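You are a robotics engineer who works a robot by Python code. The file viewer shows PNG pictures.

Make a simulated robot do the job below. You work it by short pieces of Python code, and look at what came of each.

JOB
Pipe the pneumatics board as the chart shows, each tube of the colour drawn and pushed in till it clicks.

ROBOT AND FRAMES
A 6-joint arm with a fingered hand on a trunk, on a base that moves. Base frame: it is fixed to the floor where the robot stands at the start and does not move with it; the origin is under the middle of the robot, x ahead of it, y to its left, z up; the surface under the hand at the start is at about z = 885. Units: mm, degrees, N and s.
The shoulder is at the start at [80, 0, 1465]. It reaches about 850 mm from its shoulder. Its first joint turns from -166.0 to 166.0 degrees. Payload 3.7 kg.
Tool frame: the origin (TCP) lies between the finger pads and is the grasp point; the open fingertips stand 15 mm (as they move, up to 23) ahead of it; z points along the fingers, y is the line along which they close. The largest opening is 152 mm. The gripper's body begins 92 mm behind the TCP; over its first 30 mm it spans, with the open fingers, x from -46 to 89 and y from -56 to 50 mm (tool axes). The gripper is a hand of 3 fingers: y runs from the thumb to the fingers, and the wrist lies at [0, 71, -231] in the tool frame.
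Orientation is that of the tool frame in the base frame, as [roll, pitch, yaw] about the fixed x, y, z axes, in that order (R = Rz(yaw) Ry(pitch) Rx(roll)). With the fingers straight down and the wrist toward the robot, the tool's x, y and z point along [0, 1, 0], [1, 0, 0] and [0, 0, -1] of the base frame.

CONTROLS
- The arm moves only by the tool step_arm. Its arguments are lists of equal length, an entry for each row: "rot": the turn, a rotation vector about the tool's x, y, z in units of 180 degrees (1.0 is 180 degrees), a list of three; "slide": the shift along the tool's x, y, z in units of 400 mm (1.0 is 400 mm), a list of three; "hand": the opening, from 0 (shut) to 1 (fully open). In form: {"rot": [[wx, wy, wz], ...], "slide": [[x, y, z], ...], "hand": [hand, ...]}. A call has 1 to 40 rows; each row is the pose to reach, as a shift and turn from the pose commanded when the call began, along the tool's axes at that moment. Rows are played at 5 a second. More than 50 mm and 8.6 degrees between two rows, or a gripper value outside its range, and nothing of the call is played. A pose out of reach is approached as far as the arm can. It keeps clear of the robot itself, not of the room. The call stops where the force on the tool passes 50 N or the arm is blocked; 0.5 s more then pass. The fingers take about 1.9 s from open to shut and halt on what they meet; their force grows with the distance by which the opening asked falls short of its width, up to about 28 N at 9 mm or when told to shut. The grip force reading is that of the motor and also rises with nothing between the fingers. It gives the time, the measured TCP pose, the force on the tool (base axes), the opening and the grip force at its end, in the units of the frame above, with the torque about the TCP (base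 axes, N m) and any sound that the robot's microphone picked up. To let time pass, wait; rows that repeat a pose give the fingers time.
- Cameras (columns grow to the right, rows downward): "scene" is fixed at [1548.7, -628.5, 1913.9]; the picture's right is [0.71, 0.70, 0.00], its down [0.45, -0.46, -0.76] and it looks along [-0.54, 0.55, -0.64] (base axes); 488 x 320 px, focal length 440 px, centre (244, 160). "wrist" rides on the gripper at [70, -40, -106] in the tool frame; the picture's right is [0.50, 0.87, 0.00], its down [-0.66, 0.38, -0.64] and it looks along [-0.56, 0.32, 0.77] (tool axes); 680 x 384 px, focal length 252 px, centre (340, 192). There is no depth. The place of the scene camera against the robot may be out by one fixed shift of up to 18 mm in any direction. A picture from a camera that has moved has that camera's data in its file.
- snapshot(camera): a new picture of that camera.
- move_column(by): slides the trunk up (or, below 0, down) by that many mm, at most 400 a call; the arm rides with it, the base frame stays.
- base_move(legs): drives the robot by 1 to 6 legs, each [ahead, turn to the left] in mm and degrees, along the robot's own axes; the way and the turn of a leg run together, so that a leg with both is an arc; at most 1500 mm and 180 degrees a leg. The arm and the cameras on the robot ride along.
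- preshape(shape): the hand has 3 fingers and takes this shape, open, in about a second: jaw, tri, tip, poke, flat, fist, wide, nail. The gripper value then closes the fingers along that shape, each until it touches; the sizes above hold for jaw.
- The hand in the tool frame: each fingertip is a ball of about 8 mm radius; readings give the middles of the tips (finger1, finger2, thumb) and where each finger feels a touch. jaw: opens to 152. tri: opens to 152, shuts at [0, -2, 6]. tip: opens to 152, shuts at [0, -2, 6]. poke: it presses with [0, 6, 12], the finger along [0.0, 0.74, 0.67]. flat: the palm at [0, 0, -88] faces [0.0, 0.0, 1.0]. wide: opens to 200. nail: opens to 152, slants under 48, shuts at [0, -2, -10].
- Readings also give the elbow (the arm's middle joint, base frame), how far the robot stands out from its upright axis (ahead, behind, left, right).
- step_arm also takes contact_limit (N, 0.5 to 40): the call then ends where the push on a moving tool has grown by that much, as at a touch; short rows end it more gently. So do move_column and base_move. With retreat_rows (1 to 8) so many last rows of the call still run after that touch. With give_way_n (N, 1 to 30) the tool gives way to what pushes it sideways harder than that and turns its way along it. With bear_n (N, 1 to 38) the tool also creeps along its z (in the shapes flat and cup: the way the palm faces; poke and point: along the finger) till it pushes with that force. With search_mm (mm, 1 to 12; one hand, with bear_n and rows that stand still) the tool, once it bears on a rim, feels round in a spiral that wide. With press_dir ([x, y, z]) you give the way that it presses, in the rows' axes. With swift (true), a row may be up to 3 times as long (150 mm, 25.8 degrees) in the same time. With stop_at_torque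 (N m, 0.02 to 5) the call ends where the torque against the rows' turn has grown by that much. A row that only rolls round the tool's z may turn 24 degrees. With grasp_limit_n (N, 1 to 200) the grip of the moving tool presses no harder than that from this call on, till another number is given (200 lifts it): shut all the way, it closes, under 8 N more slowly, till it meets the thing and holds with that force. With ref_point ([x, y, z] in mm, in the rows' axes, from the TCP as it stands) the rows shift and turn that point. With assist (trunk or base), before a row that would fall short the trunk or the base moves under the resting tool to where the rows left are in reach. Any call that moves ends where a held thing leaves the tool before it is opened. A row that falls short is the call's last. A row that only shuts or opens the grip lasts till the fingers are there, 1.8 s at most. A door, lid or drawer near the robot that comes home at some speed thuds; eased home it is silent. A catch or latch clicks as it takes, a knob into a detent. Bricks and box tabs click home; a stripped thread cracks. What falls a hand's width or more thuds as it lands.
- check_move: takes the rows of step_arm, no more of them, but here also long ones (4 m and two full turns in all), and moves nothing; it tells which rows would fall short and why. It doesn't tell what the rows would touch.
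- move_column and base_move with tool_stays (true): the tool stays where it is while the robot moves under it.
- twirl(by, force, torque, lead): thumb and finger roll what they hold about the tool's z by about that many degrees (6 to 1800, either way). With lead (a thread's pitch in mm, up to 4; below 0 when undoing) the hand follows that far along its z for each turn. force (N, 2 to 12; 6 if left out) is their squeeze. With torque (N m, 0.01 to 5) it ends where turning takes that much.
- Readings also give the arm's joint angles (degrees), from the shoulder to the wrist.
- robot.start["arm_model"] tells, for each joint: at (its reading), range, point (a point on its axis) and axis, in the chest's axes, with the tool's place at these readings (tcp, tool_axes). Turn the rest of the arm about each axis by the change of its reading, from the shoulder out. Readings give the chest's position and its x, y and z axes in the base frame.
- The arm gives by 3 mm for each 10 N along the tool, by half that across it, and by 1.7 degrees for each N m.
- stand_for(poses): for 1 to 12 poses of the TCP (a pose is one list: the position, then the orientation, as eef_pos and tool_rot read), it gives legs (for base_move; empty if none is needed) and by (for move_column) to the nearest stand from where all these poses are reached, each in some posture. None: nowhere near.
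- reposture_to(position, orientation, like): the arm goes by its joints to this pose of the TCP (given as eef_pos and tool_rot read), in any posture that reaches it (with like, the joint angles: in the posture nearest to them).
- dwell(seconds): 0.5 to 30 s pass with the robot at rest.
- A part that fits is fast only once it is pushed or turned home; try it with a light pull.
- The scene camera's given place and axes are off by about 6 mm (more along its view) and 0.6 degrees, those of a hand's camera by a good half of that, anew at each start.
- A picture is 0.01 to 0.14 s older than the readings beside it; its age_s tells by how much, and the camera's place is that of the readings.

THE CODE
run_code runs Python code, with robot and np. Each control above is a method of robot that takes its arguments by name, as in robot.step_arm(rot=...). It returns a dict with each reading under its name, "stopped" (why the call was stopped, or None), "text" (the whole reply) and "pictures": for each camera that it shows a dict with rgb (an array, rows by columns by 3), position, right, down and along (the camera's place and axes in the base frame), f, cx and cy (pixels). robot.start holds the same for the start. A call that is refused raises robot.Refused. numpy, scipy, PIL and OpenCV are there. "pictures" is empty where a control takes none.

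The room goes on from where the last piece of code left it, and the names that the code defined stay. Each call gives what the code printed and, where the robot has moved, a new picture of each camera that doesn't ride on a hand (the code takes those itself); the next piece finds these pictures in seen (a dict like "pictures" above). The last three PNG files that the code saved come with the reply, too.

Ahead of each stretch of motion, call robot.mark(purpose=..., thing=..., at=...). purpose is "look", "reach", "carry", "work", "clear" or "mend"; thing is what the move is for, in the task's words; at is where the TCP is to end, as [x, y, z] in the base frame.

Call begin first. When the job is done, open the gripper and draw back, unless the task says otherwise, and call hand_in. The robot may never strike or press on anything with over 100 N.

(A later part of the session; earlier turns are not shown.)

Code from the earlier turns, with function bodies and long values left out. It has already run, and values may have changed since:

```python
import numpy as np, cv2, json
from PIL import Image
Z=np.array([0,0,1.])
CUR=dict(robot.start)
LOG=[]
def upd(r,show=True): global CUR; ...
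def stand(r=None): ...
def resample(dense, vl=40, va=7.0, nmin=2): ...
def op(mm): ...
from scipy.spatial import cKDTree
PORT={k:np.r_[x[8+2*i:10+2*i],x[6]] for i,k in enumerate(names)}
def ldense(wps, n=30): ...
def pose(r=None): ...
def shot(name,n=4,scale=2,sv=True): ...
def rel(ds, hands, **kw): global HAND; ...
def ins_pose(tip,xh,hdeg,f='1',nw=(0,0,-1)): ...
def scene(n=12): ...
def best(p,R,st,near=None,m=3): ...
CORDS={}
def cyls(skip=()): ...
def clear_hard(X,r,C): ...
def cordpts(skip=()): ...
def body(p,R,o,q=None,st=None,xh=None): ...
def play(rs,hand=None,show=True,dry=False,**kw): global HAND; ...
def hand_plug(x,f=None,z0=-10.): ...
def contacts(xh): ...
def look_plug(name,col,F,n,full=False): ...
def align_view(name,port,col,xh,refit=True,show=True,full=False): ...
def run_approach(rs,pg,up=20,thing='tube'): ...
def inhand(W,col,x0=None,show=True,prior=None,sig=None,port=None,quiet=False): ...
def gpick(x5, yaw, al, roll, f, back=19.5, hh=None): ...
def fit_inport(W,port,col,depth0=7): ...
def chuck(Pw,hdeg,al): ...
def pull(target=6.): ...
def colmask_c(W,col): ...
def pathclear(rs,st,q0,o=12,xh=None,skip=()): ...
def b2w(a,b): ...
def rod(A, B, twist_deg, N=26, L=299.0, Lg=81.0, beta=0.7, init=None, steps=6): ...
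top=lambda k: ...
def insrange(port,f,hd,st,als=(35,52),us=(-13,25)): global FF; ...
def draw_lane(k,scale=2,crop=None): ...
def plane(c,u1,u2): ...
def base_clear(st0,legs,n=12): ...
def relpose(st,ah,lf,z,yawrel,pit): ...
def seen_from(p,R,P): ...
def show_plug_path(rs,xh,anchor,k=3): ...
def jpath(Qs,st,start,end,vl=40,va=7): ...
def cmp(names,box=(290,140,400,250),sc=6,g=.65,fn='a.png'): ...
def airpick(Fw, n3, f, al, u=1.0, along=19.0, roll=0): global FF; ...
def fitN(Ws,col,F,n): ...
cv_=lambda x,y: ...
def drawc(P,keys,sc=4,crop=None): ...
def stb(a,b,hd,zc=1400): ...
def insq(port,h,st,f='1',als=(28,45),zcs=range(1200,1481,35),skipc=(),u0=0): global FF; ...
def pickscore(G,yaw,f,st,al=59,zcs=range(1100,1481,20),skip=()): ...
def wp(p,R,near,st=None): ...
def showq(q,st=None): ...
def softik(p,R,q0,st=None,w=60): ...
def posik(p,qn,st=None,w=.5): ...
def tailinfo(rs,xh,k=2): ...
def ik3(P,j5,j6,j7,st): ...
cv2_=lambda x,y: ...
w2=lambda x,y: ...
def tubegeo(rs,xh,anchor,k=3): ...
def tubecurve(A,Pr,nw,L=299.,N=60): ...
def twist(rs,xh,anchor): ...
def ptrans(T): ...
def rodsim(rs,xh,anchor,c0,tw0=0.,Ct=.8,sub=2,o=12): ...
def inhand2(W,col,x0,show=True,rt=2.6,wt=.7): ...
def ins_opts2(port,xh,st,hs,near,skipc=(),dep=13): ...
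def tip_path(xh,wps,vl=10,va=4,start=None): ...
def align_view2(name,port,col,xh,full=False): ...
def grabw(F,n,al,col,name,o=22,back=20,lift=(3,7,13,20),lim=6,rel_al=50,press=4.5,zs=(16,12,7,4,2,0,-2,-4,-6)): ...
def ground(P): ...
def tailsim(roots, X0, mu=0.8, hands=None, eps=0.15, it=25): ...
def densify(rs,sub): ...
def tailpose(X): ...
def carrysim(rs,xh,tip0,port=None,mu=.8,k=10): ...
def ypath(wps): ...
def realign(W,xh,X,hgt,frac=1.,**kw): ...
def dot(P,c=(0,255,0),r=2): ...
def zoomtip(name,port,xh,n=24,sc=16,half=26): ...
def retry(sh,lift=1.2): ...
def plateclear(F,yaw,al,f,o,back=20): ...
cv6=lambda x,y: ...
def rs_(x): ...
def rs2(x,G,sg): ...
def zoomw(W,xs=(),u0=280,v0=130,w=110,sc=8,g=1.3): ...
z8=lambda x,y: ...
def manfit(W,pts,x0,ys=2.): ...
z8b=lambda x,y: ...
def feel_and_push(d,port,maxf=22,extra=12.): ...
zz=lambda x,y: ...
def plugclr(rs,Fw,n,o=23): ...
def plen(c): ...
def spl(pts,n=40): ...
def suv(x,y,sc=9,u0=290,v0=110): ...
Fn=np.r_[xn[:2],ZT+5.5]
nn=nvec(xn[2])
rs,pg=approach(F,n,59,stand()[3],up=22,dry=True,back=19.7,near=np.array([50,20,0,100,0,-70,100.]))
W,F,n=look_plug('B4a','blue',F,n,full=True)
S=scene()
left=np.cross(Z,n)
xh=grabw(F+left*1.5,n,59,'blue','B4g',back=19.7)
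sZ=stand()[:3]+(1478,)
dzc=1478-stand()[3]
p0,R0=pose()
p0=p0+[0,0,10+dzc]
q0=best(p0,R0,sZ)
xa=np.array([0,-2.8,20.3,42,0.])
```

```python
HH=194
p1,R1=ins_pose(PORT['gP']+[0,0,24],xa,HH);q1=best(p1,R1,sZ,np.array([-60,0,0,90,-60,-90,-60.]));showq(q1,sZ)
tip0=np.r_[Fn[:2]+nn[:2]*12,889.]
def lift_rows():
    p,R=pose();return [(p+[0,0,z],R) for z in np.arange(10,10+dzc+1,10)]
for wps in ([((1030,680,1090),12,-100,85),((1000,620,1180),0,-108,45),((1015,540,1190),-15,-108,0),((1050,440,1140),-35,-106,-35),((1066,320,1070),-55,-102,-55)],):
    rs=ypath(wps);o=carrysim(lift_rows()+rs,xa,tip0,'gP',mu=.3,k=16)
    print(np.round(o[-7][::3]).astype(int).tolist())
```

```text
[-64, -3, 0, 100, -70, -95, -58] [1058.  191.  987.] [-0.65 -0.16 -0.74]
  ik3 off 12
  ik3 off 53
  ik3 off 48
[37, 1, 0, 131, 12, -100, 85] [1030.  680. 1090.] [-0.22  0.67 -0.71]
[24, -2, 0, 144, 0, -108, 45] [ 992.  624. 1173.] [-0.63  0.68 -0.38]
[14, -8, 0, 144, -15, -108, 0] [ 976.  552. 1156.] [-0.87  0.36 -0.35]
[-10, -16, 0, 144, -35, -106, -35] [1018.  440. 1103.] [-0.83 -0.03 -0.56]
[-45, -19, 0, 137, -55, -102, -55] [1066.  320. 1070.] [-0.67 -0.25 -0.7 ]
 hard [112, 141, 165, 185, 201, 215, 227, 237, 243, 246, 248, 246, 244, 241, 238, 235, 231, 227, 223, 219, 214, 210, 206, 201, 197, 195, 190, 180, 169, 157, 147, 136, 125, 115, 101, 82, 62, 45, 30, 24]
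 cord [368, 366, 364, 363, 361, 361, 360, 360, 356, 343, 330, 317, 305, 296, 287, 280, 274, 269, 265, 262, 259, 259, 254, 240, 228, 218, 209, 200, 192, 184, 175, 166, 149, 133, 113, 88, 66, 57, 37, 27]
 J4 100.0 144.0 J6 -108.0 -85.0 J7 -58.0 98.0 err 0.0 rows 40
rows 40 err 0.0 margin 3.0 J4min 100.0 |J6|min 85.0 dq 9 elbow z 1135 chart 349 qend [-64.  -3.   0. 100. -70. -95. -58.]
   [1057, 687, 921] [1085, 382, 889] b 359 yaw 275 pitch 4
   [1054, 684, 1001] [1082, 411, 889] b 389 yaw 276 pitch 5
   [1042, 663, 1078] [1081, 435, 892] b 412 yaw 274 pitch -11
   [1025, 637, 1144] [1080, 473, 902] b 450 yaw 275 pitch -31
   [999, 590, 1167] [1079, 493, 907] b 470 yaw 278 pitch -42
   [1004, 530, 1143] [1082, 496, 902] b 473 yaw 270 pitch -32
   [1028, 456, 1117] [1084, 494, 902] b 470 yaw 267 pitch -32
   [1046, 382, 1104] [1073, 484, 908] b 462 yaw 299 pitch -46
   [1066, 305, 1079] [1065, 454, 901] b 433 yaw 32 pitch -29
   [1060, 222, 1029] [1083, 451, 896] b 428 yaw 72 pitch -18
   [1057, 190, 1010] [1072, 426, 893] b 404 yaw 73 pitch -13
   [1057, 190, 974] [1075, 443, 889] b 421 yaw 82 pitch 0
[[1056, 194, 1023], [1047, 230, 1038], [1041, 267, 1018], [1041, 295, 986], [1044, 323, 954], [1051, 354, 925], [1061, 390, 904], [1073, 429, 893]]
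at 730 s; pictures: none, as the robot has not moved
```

```python
for wps in ([((995,695,1110),14,-102,105),((940,650,1205),10,-110,90),((945,580,1205),-5,-110,40),((985,490,1145),-22,-110,-8),((1030,400,1095),-40,-106,-40),((1058,290,1045),-58,-100,-56)],
            [((995,695,1110),14,-102,105),((945,660,1205),15,-110,105),((950,590,1200),15,-110,85),((975,510,1150),0,-110,35),((1020,420,1100),-25,-106,-15),((1058,300,1050),-55,-100,-50)],
            [((995,695,1110),14,-102,105),((945,660,1205),15,-110,105),((945,590,1205),15,-110,105),((965,500,1130),10,-106,85),((1000,410,1070),-15,-100,35),((1045,310,1050),-50,-98,-35)]):
    rs=ypath(wps);o=carrysim(lift_rows()+rs,xa,tip0,'gP',mu=.3,k=16)
    print(np.round(o[-7][::3]).astype(int).tolist());print()
```

```text
ik3 off 7
[38, 12, 0, 124, 14, -102, 105] [ 995.  695. 1110.] [-0.11  0.57 -0.81]
[27, 18, 0, 134, 10, -110, 90] [ 940.  650. 1205.] [-0.39  0.68 -0.62]
[15, 3, 0, 143, -5, -110, 40] [ 945.  580. 1205.] [-0.74  0.6  -0.3 ]
[2, -9, 0, 144, -22, -110, -8] [ 980.  491. 1140.] [-0.89  0.2  -0.41]
[-20, -17, 0, 143, -40, -106, -40] [1030.  400. 1095.] [-0.79 -0.12 -0.6 ]
[-49, -15, 0, 129, -58, -100, -56] [1058.  290. 1045.] [-0.65 -0.23 -0.72]
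 hard [111, 143, 175, 206, 236, 236, 235, 235, 234, 233, 232, 232, 233, 234, 237, 241, 244, 248, 251, 244, 237, 230, 220, 213, 207, 204, 200, 198, 194, 183, 174, 166, 156, 144, 131, 117, 102, 87, 72, 57, 42, 29, 24]
 cord [367, 364, 360, 355, 349, 342, 336, 330, 325, 322, 321, 321, 324, 328, 315, 298, 282, 268, 256, 247, 240, 236, 234, 234, 236, 237, 224, 214, 206, 199, 194, 187, 178, 167, 156, 138, 118, 100, 82, 63, 55, 36, 27]
 J4 100.0 144.0 J6 -110.0 -85.0 J7 -58.0 105.0 err 0.0 rows 43
rows 43 err 0.0 margin 3.0 J4min 100.0 |J6|min 85.0 dq 8 elbow z 1135 chart 349 qend [-64.  -3.   0. 100. -70. -95. -58.]
   [1057, 687, 921] [1085, 382, 889] b 359 yaw 275 pitch 4
   [1051, 687, 1001] [1081, 415, 889] b 392 yaw 277 pitch 5
   [1012, 680, 1085] [1067, 462, 893] b 441 yaw 287 pitch -13
   [975, 653, 1160] [1042, 505, 909] b 485 yaw 298 pitch -47
   [944, 618, 1218] [981, 573, 925] b 559 yaw 312 pitch -89
   [968, 567, 1193] [1012, 565, 914] b 548 yaw 167 pitch -63
   [989, 522, 1158] [1020, 563, 906] b 546 yaw 167 pitch -41
   [1020, 465, 1121] [1021, 560, 899] b 543 yaw 160 pitch -26
   [1038, 391, 1108] [1013, 553, 902] b 536 yaw 137 pitch -30
   [1051, 318, 1078] [1009, 529, 901] b 513 yaw 108 pitch -29
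   [1058, 235, 1032] [1018, 467, 896] b 450 yaw 97 pitch -18
   [1057, 190, 1010] [1017, 429, 893] b 413 yaw 94 pitch -13
   [1057, 190, 974] [1016, 442, 889] b 425 yaw 98 pitch -1
[[1055, 194, 1023], [1044, 230, 1037], [1035, 266, 1017], [1029, 294, 985], [1025, 322, 953], [1022, 354, 925], [1020, 391, 904], [1017, 432, 893]]

  ik3 off 4
[38, 12, 0, 124, 14, -102, 105] [ 995.  695. 1110.] [-0.11  0.57 -0.81]
[31, 21, 0, 133, 15, -110, 105] [ 945.  660. 1205.] [-0.31  0.61 -0.73]
[22, 10, 0, 142, 15, -110, 85] [ 950.  590. 1200.] [-0.54  0.6  -0.59]
[9, -6, 0, 144, 0, -110, 35] [ 972.  511. 1147.] [-0.81  0.4  -0.43]
[-11, -18, 0, 144, -25, -106, -15] [1020.  420. 1100.] [-0.87 -0.03 -0.5 ]
[-47, -17, 0, 131, -55, -100, -50] [1058.  300. 1050.] [-0.68 -0.25 -0.69]
 hard [111, 144, 175, 206, 235, 237, 239, 239, 235, 233, 233, 234, 236, 239, 243, 248, 247, 238, 229, 221, 213, 205, 198, 190, 184, 181, 179, 178, 178, 179, 174, 164, 154, 144, 134, 124, 113, 102, 92, 80, 66, 52, 39, 28, 24]
 cord [367, 363, 359, 355, 350, 346, 341, 334, 328, 327, 328, 330, 327, 314, 293, 274, 257, 242, 229, 217, 208, 202, 200, 201, 205, 211, 209, 201, 193, 186, 178, 170, 164, 157, 150, 144, 137, 122, 110, 97, 79, 62, 54, 35, 27]
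 J4 100.0 144.0 J6 -110.0 -86.0 J7 -58.0 105.0 err 0.0 rows 45
rows 45 err 0.0 margin 3.0 J4min 100.0 |J6|min 86.0 dq 8 elbow z 1135 chart 349 qend [-64.  -3.   0. 100. -70. -95. -58.]
   [1057, 687, 921] [1085, 382, 889] b 359 yaw 275 pitch 4
   [1052, 687, 1002] [1081, 415, 889] b 392 yaw 277 pitch 5
   [1014, 679, 1084] [1068, 460, 893] b 438 yaw 287 pitch -13
   [973, 660, 1163] [1035, 515, 910] b 496 yaw 300 pitch -50
   [955, 606, 1212] [985, 551, 924] b 537 yaw 293 pitch -89
   [975, 542, 1171] [1011, 529, 908] b 513 yaw 144 pitch -45
   [1003, 497, 1133] [1018, 534, 896] b 516 yaw 160 pitch -19
   [1033, 450, 1106] [1015, 537, 893] b 520 yaw 165 pitch -13
   [1036, 377, 1102] [1007, 530, 897] b 514 yaw 143 pitch -21
   [1057, 308, 1069] [996, 520, 899] b 505 yaw 115 pitch -25
   [1057, 229, 1026] [1008, 462, 895] b 447 yaw 100 pitch -16
   [1057, 190, 1010] [1009, 429, 893] b 413 yaw 97 pitch -13
   [1057, 190, 974] [1008, 440, 889] b 424 yaw 100 pitch -1
[[1055, 194, 1023], [1044, 230, 1037], [1034, 265, 1016], [1027, 294, 985], [1023, 321, 953], [1018, 353, 924], [1014, 391, 904], [1009, 431, 893]]

[38, 12, 0, 124, 14, -102, 105] [ 995.  695. 1110.] [-0.11  0.57 -0.81]
[31, 21, 0, 133, 15, -110, 105] [ 945.  660. 1205.] [-0.31  0.61 -0.73]
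[22, 16, 0, 140, 15, -110, 105] [ 945.  590. 1205.] [-0.42  0.56 -0.71]
[7, 1, 0, 139, 10, -106, 85] [ 965.  500. 1130.] [-0.55  0.51 -0.66]
[-18, -15, 0, 134, -15, -100, 35] [1000.  410. 1070.] [-0.86  0.24 -0.44]
[-43, -19, 0, 131, -50, -98, -35] [1045.  310. 1050.] [-0.75 -0.27 -0.6 ]
 hard [112, 144, 176, 207, 236, 238, 239, 239, 235, 232, 231, 234, 238, 236, 223, 207, 190, 175, 164, 155, 149, 144, 137, 129, 123, 119, 117, 116, 117, 118, 119, 120, 115, 110, 105, 100, 96, 92, 86, 75, 64, 52, 41, 35, 26, 24]
 cord [367, 363, 359, 355, 350, 346, 341, 333, 324, 319, 319, 295, 274, 255, 235, 209, 187, 167, 153, 142, 136, 133, 133, 135, 138, 143, 146, 137, 131, 126, 123, 122, 123, 124, 125, 126, 128, 121, 110, 95, 78, 61, 50, 47, 32, 27]
 J4 100.0 140.0 J6 -110.0 -86.0 J7 -58.0 105.0 err 0.0 rows 46
rows 46 err 0.0 margin 5.0 J4min 100.0 |J6|min 86.0 dq 6 elbow z 1135 chart 349 qend [-64.  -3.   0. 100. -70. -95. -58.]
   [1057, 687, 921] [1085, 382, 889] b 359 yaw 275 pitch 4
   [1052, 687, 1002] [1081, 415, 889] b 392 yaw 277 pitch 5
   [1014, 679, 1085] [1068, 460, 893] b 439 yaw 287 pitch -13
   [973, 661, 1165] [1034, 518, 911] b 499 yaw 300 pitch -51
   [952, 600, 1213] [980, 541, 928] b 528 yaw 306 pitch -89
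   [967, 525, 1168] [998, 495, 910] b 480 yaw 120 pitch -49
   [991, 472, 1115] [1006, 493, 892] b 477 yaw 132 pitch -12
   [1020, 432, 1072] [1004, 499, 888] b 484 yaw 152 pitch 6
   [1023, 374, 1073] [999, 504, 889] b 489 yaw 151 pitch 0
   [1048, 319, 1066] [992, 506, 893] b 492 yaw 137 pitch -13
   [1050, 241, 1027] [990, 474, 894] b 460 yaw 108 pitch -14
   [1057, 190, 1010] [997, 427, 893] b 412 yaw 101 pitch -13
   [1057, 190, 974] [995, 437, 889] b 423 yaw 103 pitch -1
[[1055, 194, 1023], [1043, 230, 1036], [1032, 265, 1016], [1025, 293, 984], [1018, 321, 952], [1012, 352, 924], [1005, 389, 904], [997, 429, 892]]
at 730 s; pictures: none, as the robot has not moved
```

```python
WPS=[((995,695,1110),14,-102,105),((940,650,1205),10,-110,90),((945,580,1203),-5,-110,40),((980,490,1138),-22,-110,-8),((1030,400,1092),-40,-106,-40),((1058,290,1045),-58,-100,-56)]
robot.mark(purpose='carry',thing='blue tube end to gauge port P',at=p1.tolist())
rel([[0,0,4],[0,0,10]],[0,0],grasp_limit_n=13)
upd(robot.move_column(by=1478-stand()[3]))
W=shot('B4h',6,sv=False);xh=inhand(W,'blue',xh,show=False);contacts(xh)
sZ=stand();p0,R0=pose();q0=np.array(CUR['joint angles'],float)
xa=xh.copy();xa[3]=max(xh[3]-8,30)
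p1,R1=ins_pose(PORT['gP']+[0,0,24],xa,HH);q1=best(p1,R1,sZ,np.array([-60,0,0,90,-60,-90,-60.]))
rs=ypath(WPS)
if xh[2]<22.5 and all(t is not None for t in CUR['touch']):
    r=play(rs,0)
    W,xh,X,d=align_view('gPa','gP','blue',xh,full=True)
    S=scene();Image.fromarray(cv2.resize(S['rgb'][110:250,250:420],None,fx=7,fy=7,interpolation=cv2.INTER_CUBIC)).save('b.png')
```

```text
t 731.1 p [1055.7, 707.8, 917.2] rot [163.3, -26.5, 127.5] F [-0.2, 0.6, -0.4] op 11.8 gf 8.8 stop None
   q [45.0, -0.8, 0.0, 112.9, 17.0, -81.6, 100.3] base [1422.7, 450.0, -173.4] zc 1409.0 tips [[8.9, 4.9, -11.3], [-12.8, 7.7, -11.1], [-0.5, -13.8, -9.6]] {'touch': [[2.4, 2.6, -4.2], [-10.1, 0.5, -4.6], [-5.3, -9.0, -3.9]], "joints allow a turn about the tool's z of": [50.0, -50.0], 'stops so far': 1}
t 732.5 p [1056.9, 707.3, 984.7] rot [163.3, -26.5, 127.5] F [-0.8, 0.3, 0.3] op 11.5 gf 8.9 stop None
   q [45.0, -0.9, 0.0, 112.8, 17.0, -81.5, 100.3] base [1422.7, 450.0, -173.4] zc 1477.2 tips [[8.7, 6.4, -10.8], [-12.8, 7.7, -11.1], [-0.5, -13.8, -9.6]] {'touch': [[4.1, 2.8, -3.9], [-9.8, -0.1, -4.2], [-5.2, -9.3, -4.0]], 'stops so far': 1}
in hand [-0.  -3.7 20.9 49.4 -0.1] tip [13.6  7.7 14.2]
 tips(along,lat,up) [[-7.9, 1.3, 15.8], [-21.8, 13.1, 4.4], [-20.9, -11.7, 3.2]] touch [[-7.9, 0.4, 6.8], [-18.3, 4.9, -1.7], [-18.6, -5.4, -2.3]]
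[38, 12, 0, 124, 14, -102, 105] [ 995.  695. 1110.] [-0.11  0.57 -0.81]
[27, 18, 0, 134, 10, -110, 90] [ 940.  650. 1205.] [-0.39  0.68 -0.62]
[15, 3, 0, 143, -5, -110, 40] [ 945.  580. 1203.] [-0.74  0.6  -0.31]
[2, -9, 0, 144, -22, -110, -8] [ 980.  490. 1138.] [-0.89  0.2  -0.41]
[-20, -17, 0, 143, -40, -106, -40] [1030.  400. 1092.] [-0.79 -0.12 -0.61]
[-49, -15, 0, 129, -58, -100, -56] [1058.  290. 1045.] [-0.65 -0.23 -0.72]
 hard [109, 142, 174, 207, 237, 236, 235, 235, 234, 233, 232, 231, 232, 234, 237, 241, 245, 249, 250, 242, 235, 228, 220, 213, 207, 204, 200, 196, 193, 182, 173, 164, 154, 143, 130, 115, 100, 86, 71, 56, 41, 28, 23]
 cord [367, 364, 361, 356, 351, 344, 337, 331, 326, 323, 322, 323, 326, 329, 317, 299, 283, 269, 258, 248, 242, 237, 235, 236, 238, 237, 225, 215, 207, 201, 195, 189, 180, 168, 157, 138, 118, 100, 82, 64, 56, 37, 28]
 J4 101.0 144.0 J6 -110.0 -85.0 J7 -59.0 105.0 err 0.0 rows 43
rows 43 err 0.0 margin 3.0 J4min 101.0 |J6|min 85.0 dq 8 elbow z 1134 chart 350 qend [-64.  -3.   0. 101. -69. -96. -59.]
rows 43 err 0.0 margin 3.0 J4min 101.0 |J6|min 85.0 dq 8 elbow z 1134 chart 350 qend [-64.  -3.   0. 101. -69. -96. -59.]
t 741.0 p [1063.4, 250.8, 1019.9] rot [-167.7, 41.0, 36.5] F [-0.2, 0.8, -0.7] op 11.7 gf 9.3 stop None
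   q [-57.1, -11.1, 0.0, 118.1, -63.5, -97.7, -57.5] base [1422.7, 450.0, -173.4] zc 1476.7 tips [[10.1, 5.8, -11.6], [-11.4, 7.3, -11.1], [0.8, -13.8, -11.0]] {'touch': [[4.9, 2.1, -2.2], [-10.4, 0.3, -4.8], [-4.5, -8.9, -6.7]], "joints allow a turn about the tool's z of": [40.0, -80.0], 'stops so far': 1}
t 742.2 p [1059.4, 190.5, 986.8] rot [-155.9, 35.1, 52.0] F [0.1, 0.2, 0.6] op 11.3 gf 9.2 stop None
   q [-63.9, -2.1, 0.0, 100.0, -69.4, -95.2, -58.5] base [1422.7, 450.0, -173.4] zc 1478.2 tips [[10.1, 5.8, -11.6], [-11.4, 7.3, -11.1], [0.8, -13.8, -11.0]] {'touch': [[5.0, 1.9, -2.6], [-9.6, -1.0, -5.3], [-4.3, -9.2, -5.3]], "joints allow a turn about the tool's z of": [50.0, -90.0], 'stops so far': 1}
in hand [-0.5 -1.2 21.  45.2  0. ] tip [13.7  7.4 14.1]
 tips(along,lat,up) [[-8.9, 0.5, 15.5], [-21.3, 12.5, 2.6], [-21.2, -11.9, 2.5]] touch [[-7.1, -0.4, 4.6], [-19.0, 4.4, -3.4], [-18.7, -5.3, -3.0]]
 port [1056.6  188.1  943.2] 0.12 map [1056.6  190.4  942.6] tip-port [ 5.7  2.4 22.9] n [ 0.061  0.014 -0.998] eef-cam [-0.8  1.  -0.2]
at 742 s; pictures: scene, a.png, b.png
```

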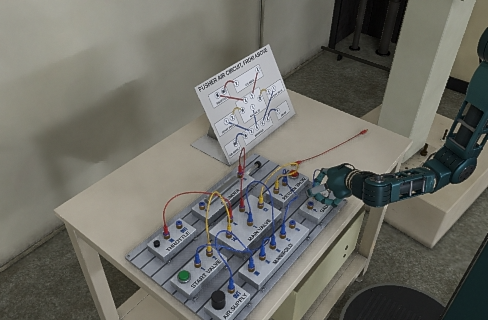

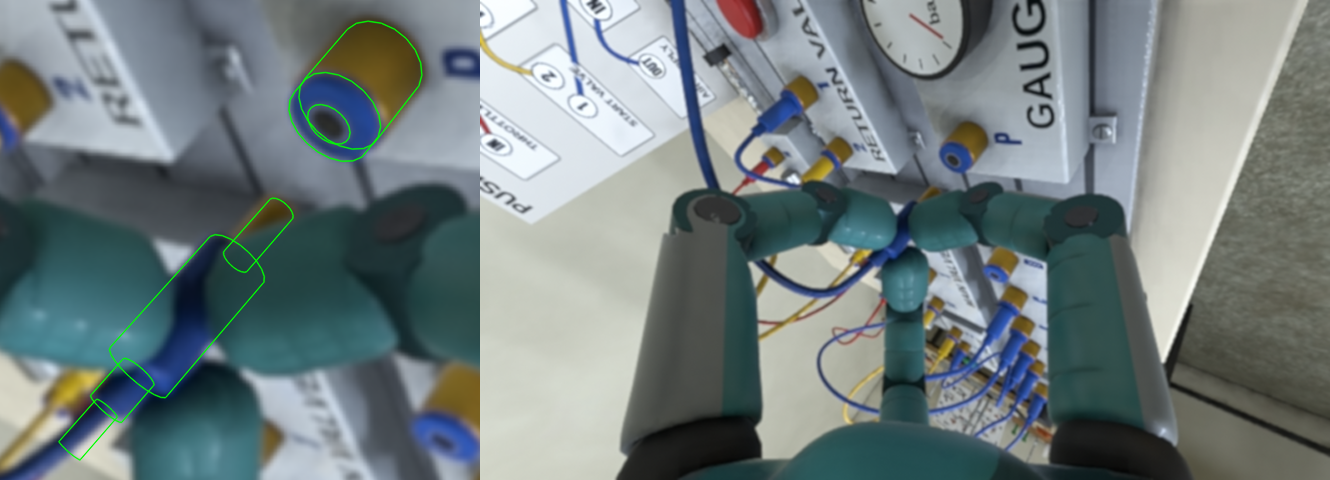

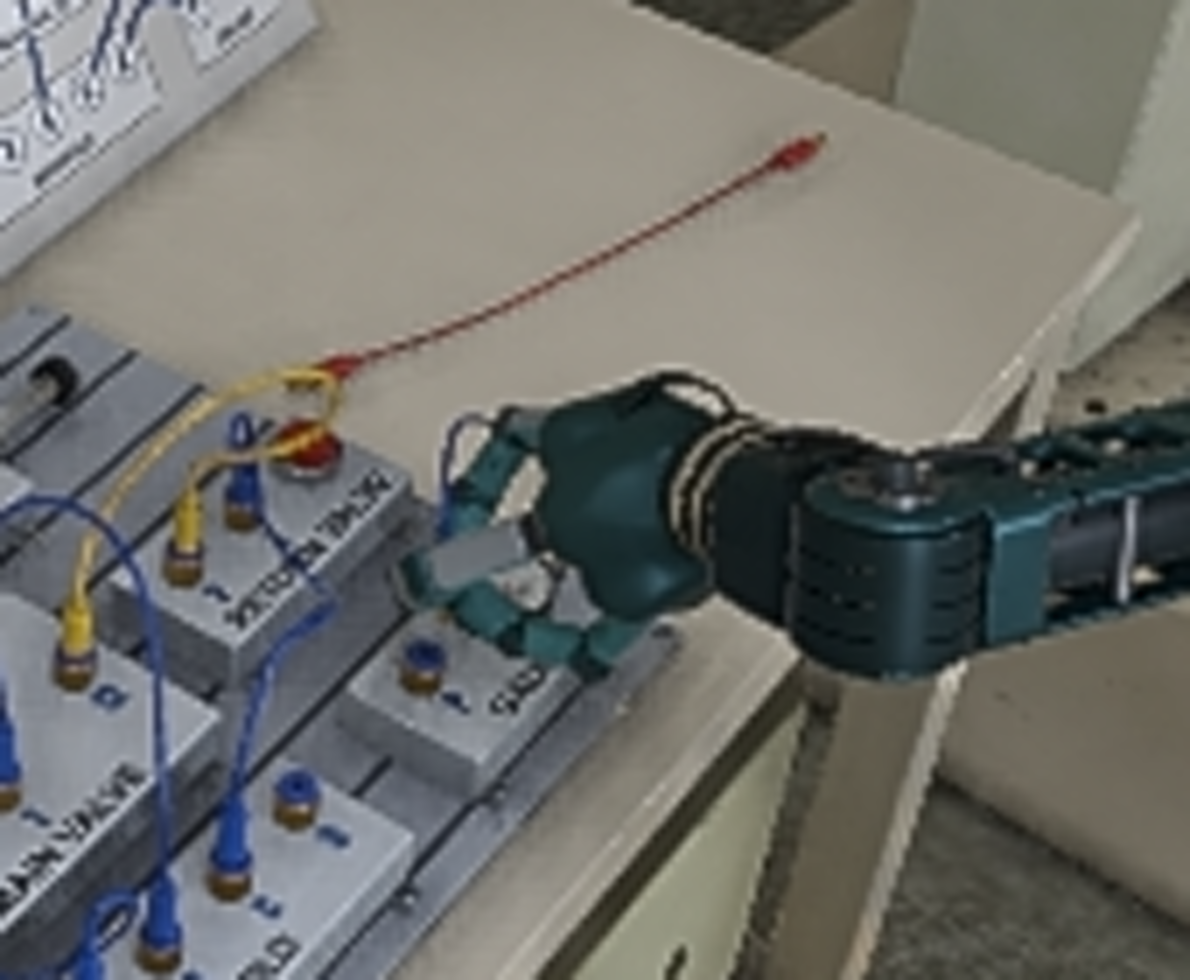

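```python
robot.mark(purpose='carry',thing='blue tube end to gauge port P',at=(pose()[0]-d+[0,0,6]).tolist())
realign(W,xh,X,6,.7,grasp_limit_n=20)
W,xh,X,d=align_view('gPb','gP','blue',xh,full=False)
Image.fromarray(zoomw(W,[xh])).save('b.png')
```

```text
rows 4 err 0.0 margin 20.0 J4min 95.0 |J6|min 93.0 dq 3 elbow z 1136 chart 342 qend [-64.  -2.   0.  95. -71. -93. -52.]
t 743.5 p [1055.8, 189.2, 967.4] rot [-154.1, 37.0, 53.1] F [-0.3, -0.4, 0.3] op 10.3 gf 14.2 stop None
   q [-64.2, -2.0, 0.0, 94.2, -71.1, -93.0, -51.9] base [1422.7, 450.0, -173.4] zc 1478.2 tips [[8.0, 5.3, -12.1], [-11.4, 7.3, -11.1], [0.3, -13.0, -9.1]] {'touch': [[3.1, 1.1, -3.9], [-9.4, 0.1, -5.5], [-4.1, -8.1, -6.2]], "joints allow a turn about the tool's z of": [240.0, -90.0], 'stops so far': 1}
in hand [ 0.1 -1.  21.6 38.   0. ] tip [11.1  6.5 17.1]
 tips(along,lat,up) [[-13.0, 0.5, 15.4], [-21.9, 12.0, 2.3], [-20.4, -11.5, 1.1]] touch [[-10.4, -0.7, 5.3], [-18.7, 4.7, -2.6], [-18.9, -5.0, -1.8]]
 port [1057.   190.7  942.9] 0.17 map [1056.6  190.4  942.6] tip-port [-4.2 -1.5  4.3] n [-0.103 -0.026 -0.994] eef-cam [ 0.5 -0.7 -1. ]
at 743 s; pictures: scene, a.png, b.png
```

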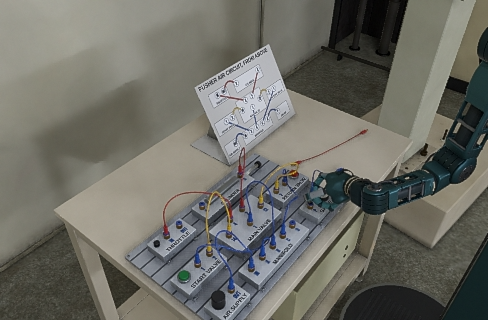

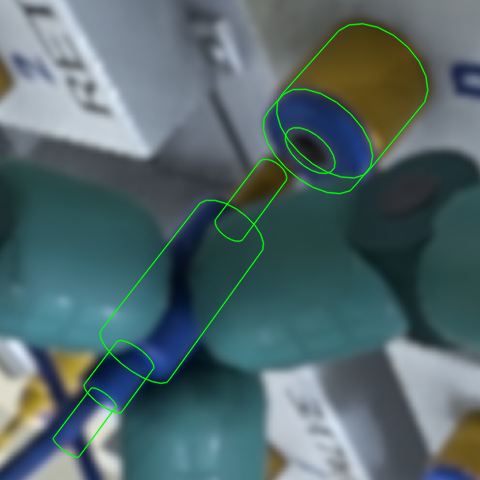

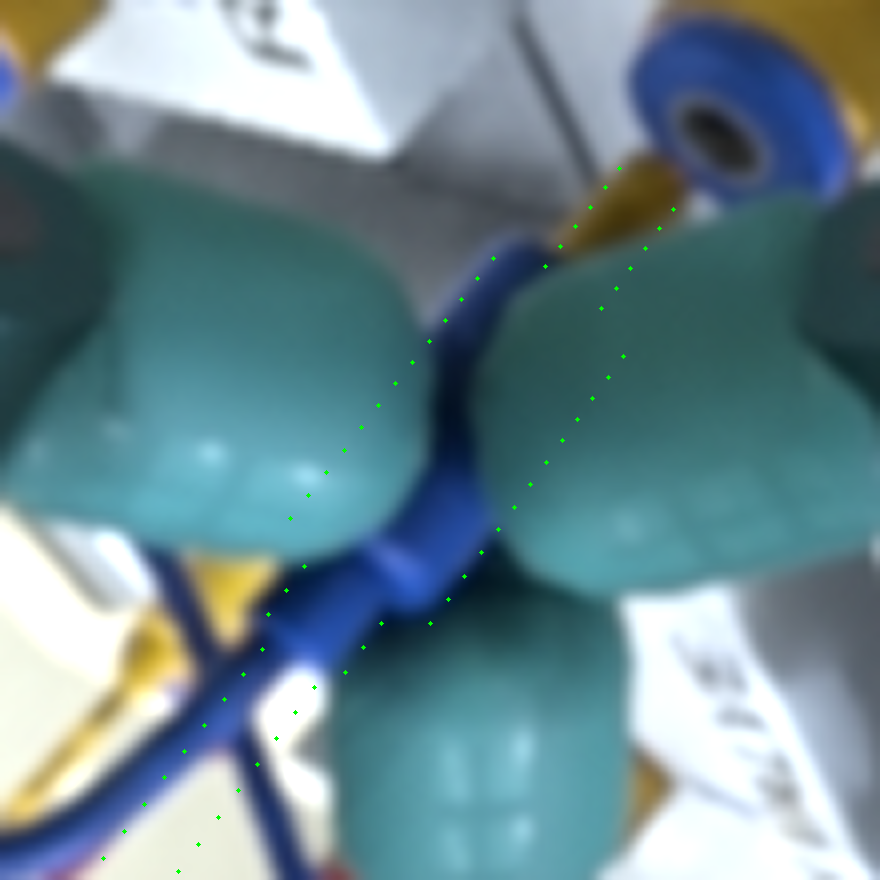

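```python
Image.fromarray(zoomw(W,[[0,-3,21.6,44.5,0]],g=1.6)).save('b.png')
```

```text
at 743 s; pictures: b.png
```

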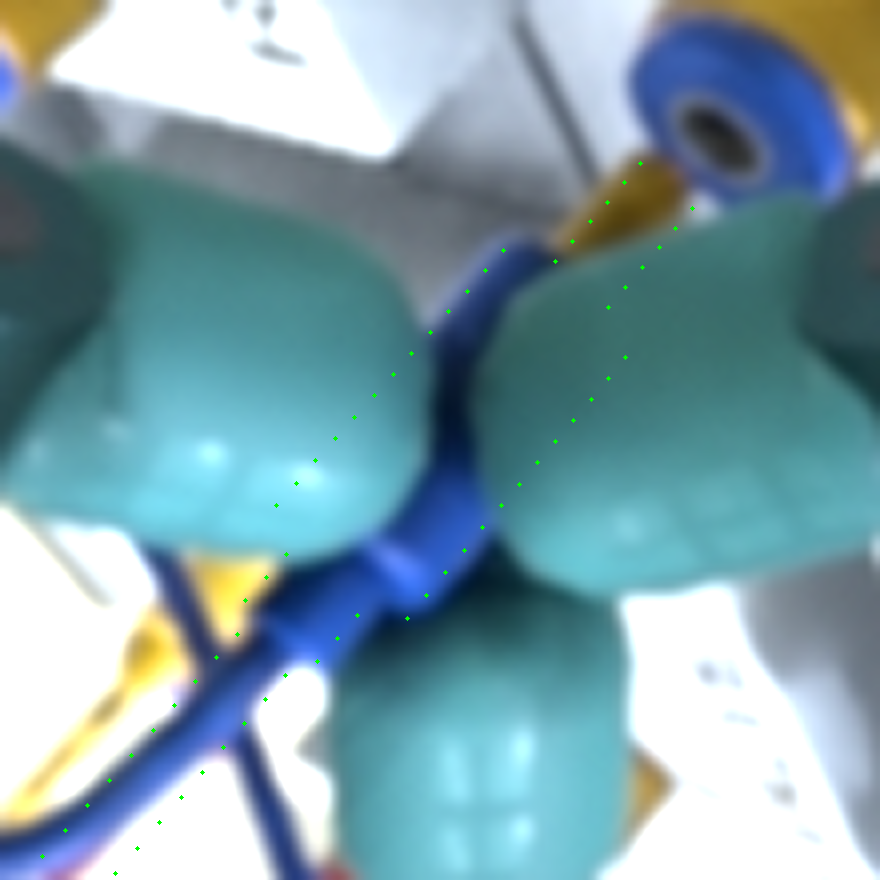

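```python
xm=np.array([0,-2.9,21.8,43.0,0])
Image.fromarray(zoomw(W,[xm],g=1.6)).save('b.png')
Fh,nh=hand_plug(xm);nw=W['tR']@nh;tip=W['tp']+W['tR']@(Fh+nh*12);print('tip-port',(tip-X).round(1),nw.round(3));contacts(xm)
```

```text
tip-port [-3.3 -1.2  3.9] [-0.02  -0.005 -1.   ]
 tips(along,lat,up) [[-12.0, 0.6, 16.5], [-22.1, 12.0, 4.2], [-20.6, -11.4, 2.8]] touch [[-10.4, -0.6, 6.2], [-19.3, 4.8, -1.0], [-19.4, -5.0, -0.1]]
at 743 s; pictures: b.png
```

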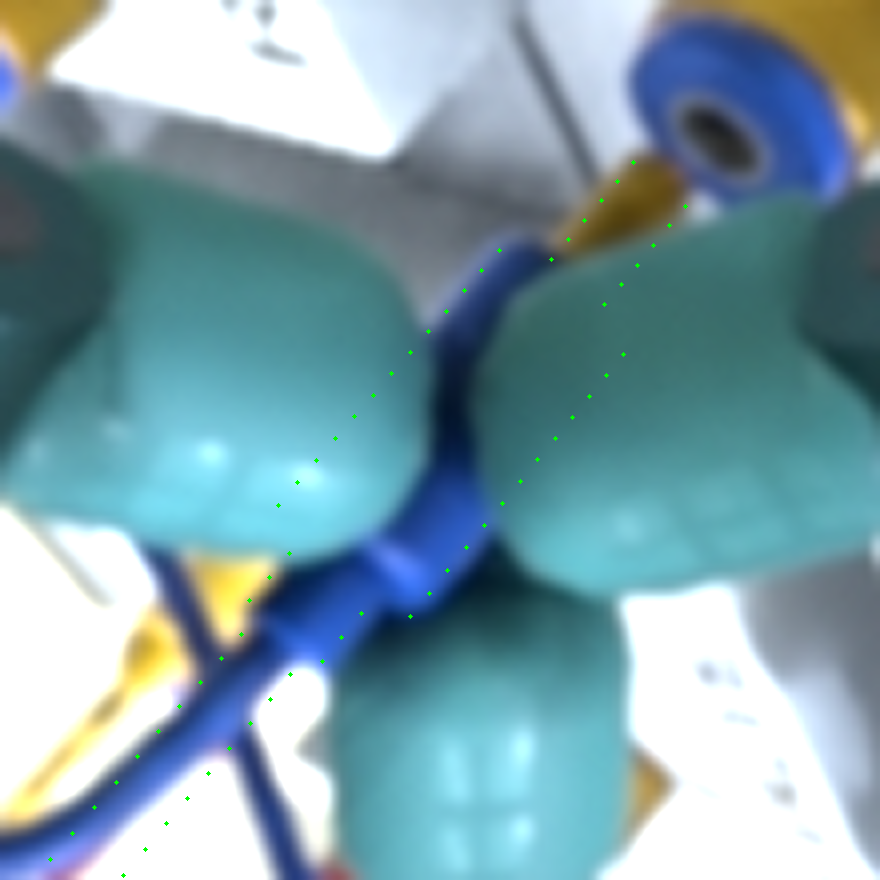

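```python
xh=xm
ok=feel_and_push(np.array([-3.6,-1.8,3.9]),'gP',extra=11)
print(ok)
```

```text
t 745.6 p [1057.9, 190.2, 959.2] rot [-154.1, 37.0, 53.1] F [0.4, -0.3, 1.0] op 10.8 gf 20.0 stop stopped in row 7: the force on the tool changed by as much as was asked; the commanded pose now lies on the row's line, as far along as the tool got
   q [-64.7, -2.2, 0.0, 92.3, -71.0, -92.8, -49.7] base [1422.7, 450.0, -173.4] zc 1478.2 tips [[9.5, 4.8, -10.9], [-11.4, 7.3, -11.1], [-0.2, -13.5, -10.8]] {'touch': [[3.2, 2.4, -4.0], [-10.1, -0.3, -4.9], [-3.9, -7.4, -5.9]], "joints allow a turn about the tool's z of": [230.0, -100.0], 'stops so far': 1, 'stopped in row 7': "the force on the tool changed by as much as was asked; the commanded pose now lies on the row's line, as far along as the tool got"}
  depth 5.4
t 747.9 p [1058.8, 190.1, 949.8] rot [-153.8, 37.7, 53.1] F [-2.1, 0.2, 16.4] op 11.3 gf 19.9 stop None
   q [-64.8, -1.8, 0.0, 89.1, -71.2, -91.8, -46.5] base [1422.7, 450.0, -173.4] zc 1477.1 tips [[7.3, 3.8, -13.4], [-11.4, 7.3, -11.1], [-0.6, -14.0, -11.3]] {'touch': [[1.8, -0.4, -7.1], [-10.0, -0.1, -4.6], [-5.0, -8.8, -5.8]], "joints allow a turn about the tool's z of": [230.0, -100.0], 'stops so far': 1}
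  depth 14.4 heard None [0.0, -0.08, -0.01]
False
at 748 s; pictures: scene
```

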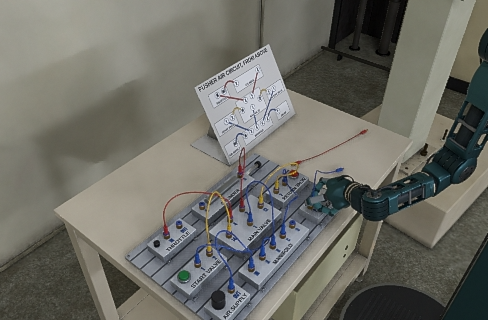

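```python
W,X3=zoomtip('gPc','gP',xh,n=24,sc=14,half=32)
Image.fromarray(zoomw(W,[xh],g=1.6)).save('b.png')
print(LOG[-1].get('text')[:600])
```

```text
[1056.30471703  188.64786401  942.93595403] 0.13392188275714165
clock: 747.9
eef_pos: [1058.8, 190.1, 949.8]
tool_rot: [-153.8, 37.7, 53.1]
ft_force: [-2.1, 0.2, 16.4]
moment: [0.0, -0.08, -0.01]
opening: 11.3
gripper_force: 19.9
shape: nail
fingertips: [[7.3, 3.8, -13.4], [-11.4, 7.3, -11.1], [-0.6, -14.0, -11.3]]
touch: [[1.8, -0.4, -7.1], [-10.0, -0.1, -4.6], [-5.0, -8.8, -5.8]]
joint angles: [-64.8, -1.8, 0.0, 89.1, -71.2, -91.8, -46.5]
elbow: [1336.9, 420.5, 1134.5]
joints allow a turn about the tool's z of: [230.0, -100.0]
trunk travel left (down, up): [-838.0, 2.0]
robot x, y, heading: [1422.7, 450.0, -173.4]
stands out: [414.0, 268.0, 308.0, 304.0]
at 748 s; pictures: a.png, b.png
```

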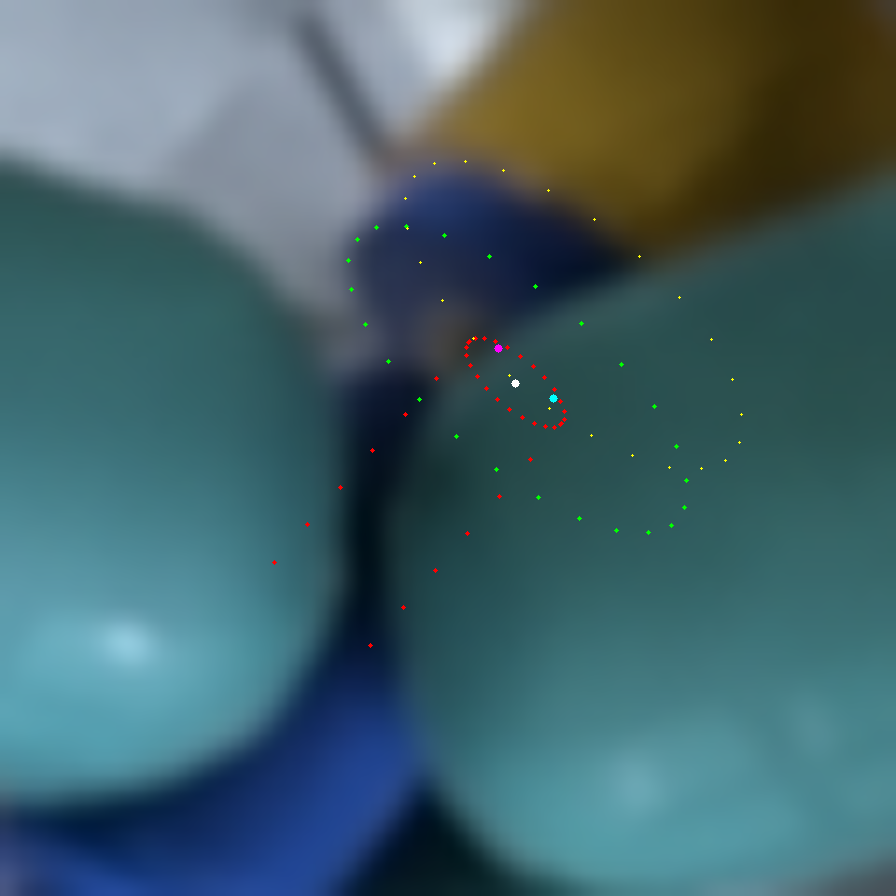

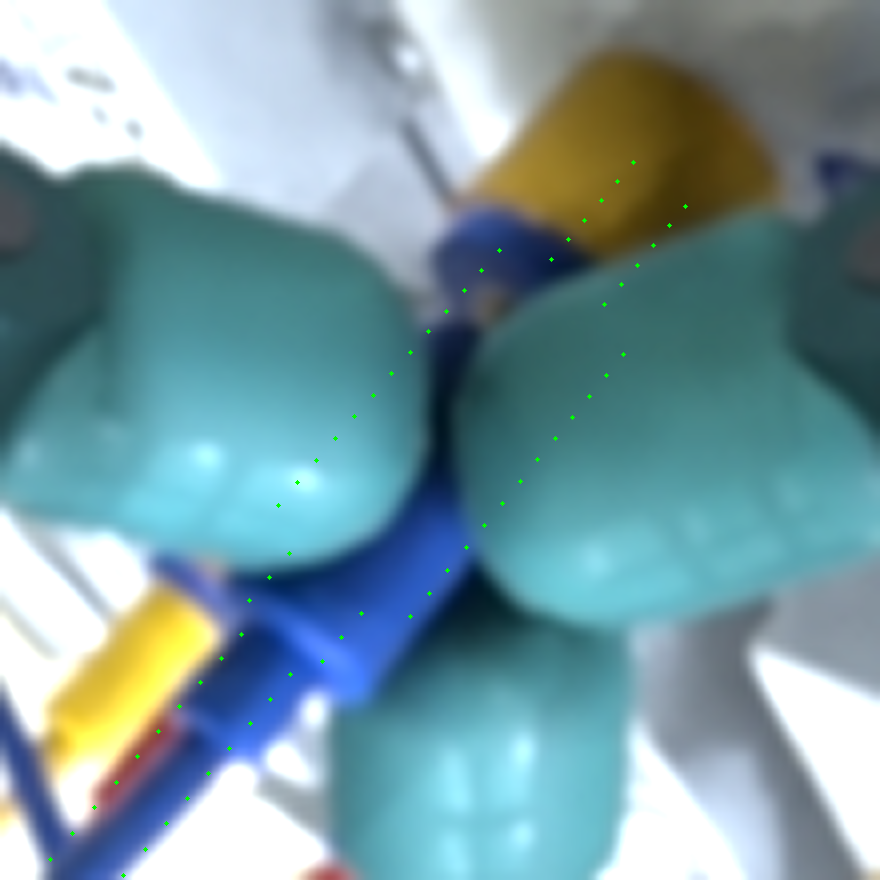

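```python
KD=cKDTree(cordpts());C=cyls(skip=('gP',))
for al in (15,20):
  for h in (194,205,215,225,235):
    p_,R_=chuck([1056.5,189.5,960.5],h,al);q=best(p_,R_,stand())
    if q is None: print(al,h,None);continue
    X_,r_=body(p_-[0,0,7],R_,20,q,stand());c=clear_hard(X_,r_,C);k=KD.query(X_)[0]-r_
    print(al,h,q.round(),c.min().round(),c.argmin(),k.min().round(),k.argmin())
S=scene();Image.fromarray(cv2.resize(S['rgb'][110:250,250:420],None,fx=7,fy=7,interpolation=cv2.INTER_CUBIC)).save('b.png')
```

```text
15 194 [ -51.    7.    0.   96.  -50. -100.  -82.] 22.0 11 1.0 23
15 205 [-50.   4.   0. 100. -48. -91. -91.] 22.0 11 11.0 23
15 215 [-48.   1.   0. 104. -44. -84. -99.] 22.0 11 20.0 23
15 225 [ -46.   -1.    0.  106.  -39.  -76. -108.] 19.0 11 26.0 2
15 235 [ -42.   -3.    0.  108.  -33.  -68. -119.] 13.0 11 20.0 2
20 194 [-53.   5.   0.  97. -53. -98. -77.] 19.0 11 5.0 23
20 205 [-52.   1.   0. 102. -51. -89. -86.] 19.0 11 15.0 23
20 215 [-49.  -2.   0. 105. -47. -80. -94.] 19.0 11 24.0 22
20 225 [ -46.   -4.    0.  108.  -42.  -71. -104.] 18.0 11 28.0 2
20 235 [ -42.   -6.    0.  110.  -34.  -62. -115.] 11.0 11 21.0 2
at 748 s; pictures: b.png
```

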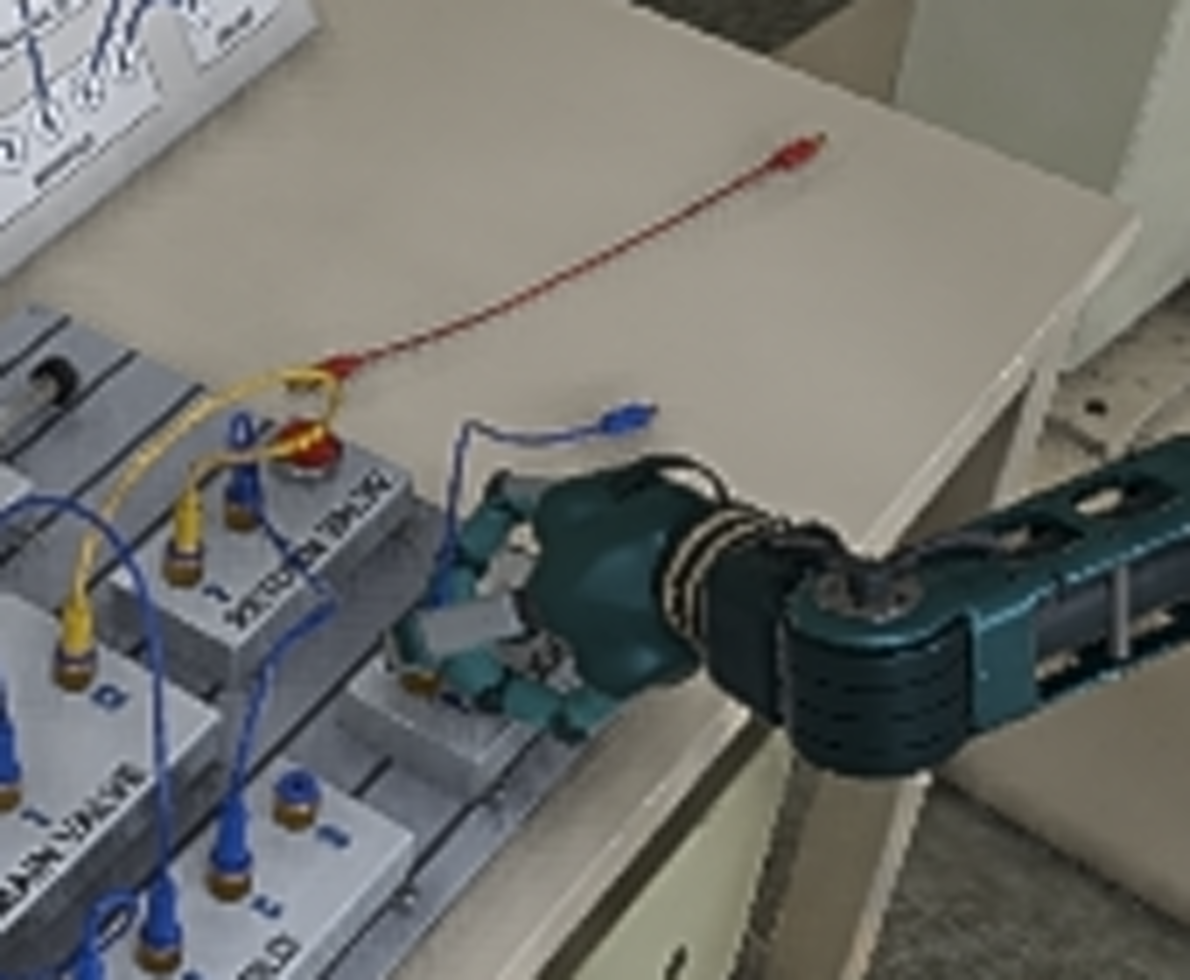

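```python
Pw=np.array([1056.6,189.4,960.3]);p_,R_=chuck(Pw,205,15)
robot.mark(purpose='mend',thing='blue tube end in gauge port P',at=p_.tolist())
r=rel([[0,0,6],[0,0,11],[0,0,11],[0,0,12]],[0,0,op(23),op(23)])
W=shot('gPd',8,sv=False);X,Fw,n=fit_inport(W,'gP','blue',depth0=6)
rs=resample(ldense([pose(),(p_,R_)]),10,5);print(plugclr(rs,Fw,n))
if Fw[2]<951.5 and abs(n[2])>.985:
    r=play(rs,op(23),contact_limit=5)
    W=shot('gPe',16,sv=False)
    X,Fw,n=fit_inport(W,'gP','blue',depth0=6)
    print(W['tp'],Fw,n,'port in tool',W['tR'].T@(X+Z*17.7-W['tp']))
```

```text
t 749.8 p [1057.9, 189.5, 953.6] rot [-154.0, 36.9, 53.0] F [-0.1, -0.4, 0.8] op 23.0 gf 0.1 stop None
   q [-64.8, -2.0, 0.0, 90.8, -71.0, -92.4, -48.5] base [1422.7, 450.0, -173.4] zc 1476.9 tips [[15.8, 8.9, -10.9], [-16.9, 10.4, -9.8], [-0.2, -19.9, -9.6]] {"joints allow a turn about the tool's z of": [230.0, -100.0], 'stops so far': 1}
 port [1056.1  189.3  943.4] depth 7.5 n [-0.063 -0.007 -0.998]
[np.float64(3.7), np.float64(3.9), np.float64(4.1), np.float64(4.4), np.float64(4.8), np.float64(5.2), np.float64(5.6), np.float64(5.7)]
rows 8 err 0.0 margin 23.0 J4min 93.0 |J6|min 90.0 dq 7 elbow z 1134 chart 325 qend [-50.   4.   0. 100. -48. -91. -91.]
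t 751.9 p [1055.2, 188.2, 955.9] rot [-172.3, 12.8, 56.1] F [-0.1, 0.3, -0.6] op 22.8 gf 0.1 stop None
   q [-50.2, 4.6, 0.0, 99.5, -47.8, -91.2, -90.8] base [1422.7, 450.0, -173.4] zc 1476.9 tips [[15.8, 8.9, -10.9], [-16.9, 10.4, -9.8], [-0.2, -19.9, -9.6]] {"joints allow a turn about the tool's z of": [40.0, -70.0], 'stops so far': 1}
 port [1056.5  189.3  942.3] depth 6.3 n [-0.054 -0.087 -0.995]
[1056.11074624  188.80898798  954.57586278] [1056.78319263  189.8295635   947.98967682] [-0.05392135 -0.08670912 -0.99477335] port in tool [-0.57887722 -0.72793752 -5.38851359]
at 752 s; pictures: scene, a.png
```

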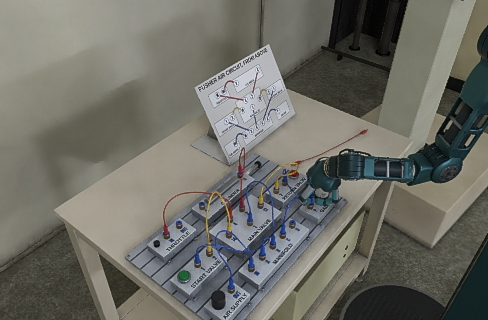

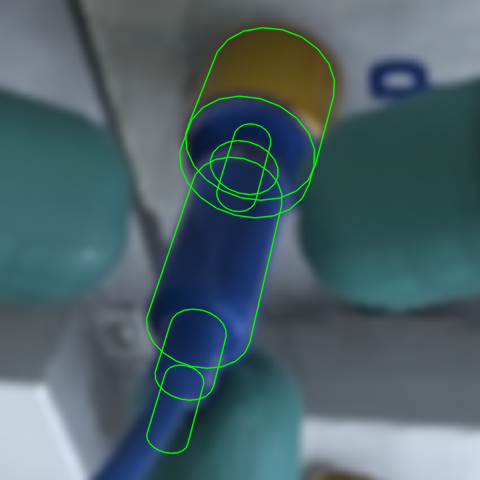

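```python
robot.mark(purpose='work',thing='blue tube end into gauge port P',at=(pose()[0]-[0,0,7]).tolist())
r=rel([[0.3,0.3,0]]*2,[0,0],grasp_limit_n=22)
if r.get('touch') and all(t is not None for t in r['touch']):
    zs=np.arange(2,17.1,2.5)
    r=rel([[0,0,-z] for z in zs],[0]*len(zs),contact_limit=24)
    print(r.get('heard'),pose()[0])
```

```text
t 753.2 p [1058.5, 189.6, 956.0] rot [-172.4, 12.5, 55.8] F [1.9, -0.3, -0.1] op 6.3 gf 22.3 stop None
   q [-50.3, 4.6, 0.0, 99.6, -47.7, -91.4, -90.8] base [1422.7, 450.0, -173.4] zc 1477.9 tips [[10.2, 5.9, -8.8], [-10.0, 6.6, -10.3], [-0.2, -12.3, -10.1]] {'touch': [[4.8, 4.9, -1.6], [-6.1, 3.1, -7.7], [-1.3, -7.4, -10.8]], "joints allow a turn about the tool's z of": [40.0, -70.0], 'stops so far': 1}
t 755.0 p [1057.2, 190.0, 950.5] rot [-172.2, 13.4, 56.0] F [3.6, 1.9, 22.3] op 7.7 gf 21.7 stop None
   q [-50.3, 4.5, 0.0, 97.9, -47.9, -89.8, -89.0] base [1422.7, 450.0, -173.4] zc 1477.0 tips [[10.0, 6.0, -10.5], [-10.8, 6.2, -10.1], [-0.2, -12.4, -10.4]] {'touch': [[3.8, 2.9, -2.7], [-6.2, 2.6, -8.3], [-1.8, -6.5, -9.4]], "joints allow a turn about the tool's z of": [40.0, -70.0], 'heard': 'snap', 'stops so far': 1}
snap [1057.97373085  190.21619786  949.94883431]
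at 755 s; pictures: scene
```

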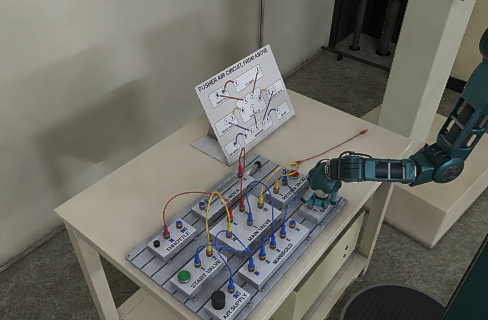

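```python
r=rel([[0.3,0.2,8],[.6,.4,14],[.6,.4,17.5],[.6,.4,17.5],[.6,.4,17.5]],[0]*5)
print(r['mean force'],pose()[0])
W=shot('gPf',8,sv=False);S=scene()
Image.fromarray(np.clip(W['rgb'].astype(float)*1.2,0,255).astype(np.uint8)).resize((1360,768)).save('a.png')
Image.fromarray(cv2.resize(S['rgb'][110:250,250:420],None,fx=7,fy=7,interpolation=cv2.INTER_CUBIC)).save('b.png')
```

```text
t 759.2 p [1056.8, 189.5, 952.2] rot [-172.7, 12.4, 55.9] F [2.8, -0.7, -3.0] op 4.9 gf 21.4 stop None
   q [-50.2, 4.5, 0.0, 99.1, -47.5, -91.2, -90.6] base [1422.7, 450.0, -173.4] zc 1477.2 tips [[10.2, 5.9, -7.6], [-10.4, 6.7, -9.3], [-0.4, -12.2, -10.4]] {'mean force': [3.14, -0.59, -3.26], 'touch': [[4.7, 2.7, -0.9], [-6.1, 3.4, -8.6], [-1.5, -6.7, -10.6]], "joints allow a turn about the tool's z of": [40.0, -70.0], 'stops so far': 1}
[3.14, -0.59, -3.26] [1057.04199218  189.40417398  950.81601514]
at 759 s; pictures: scene, a.png, b.png
```

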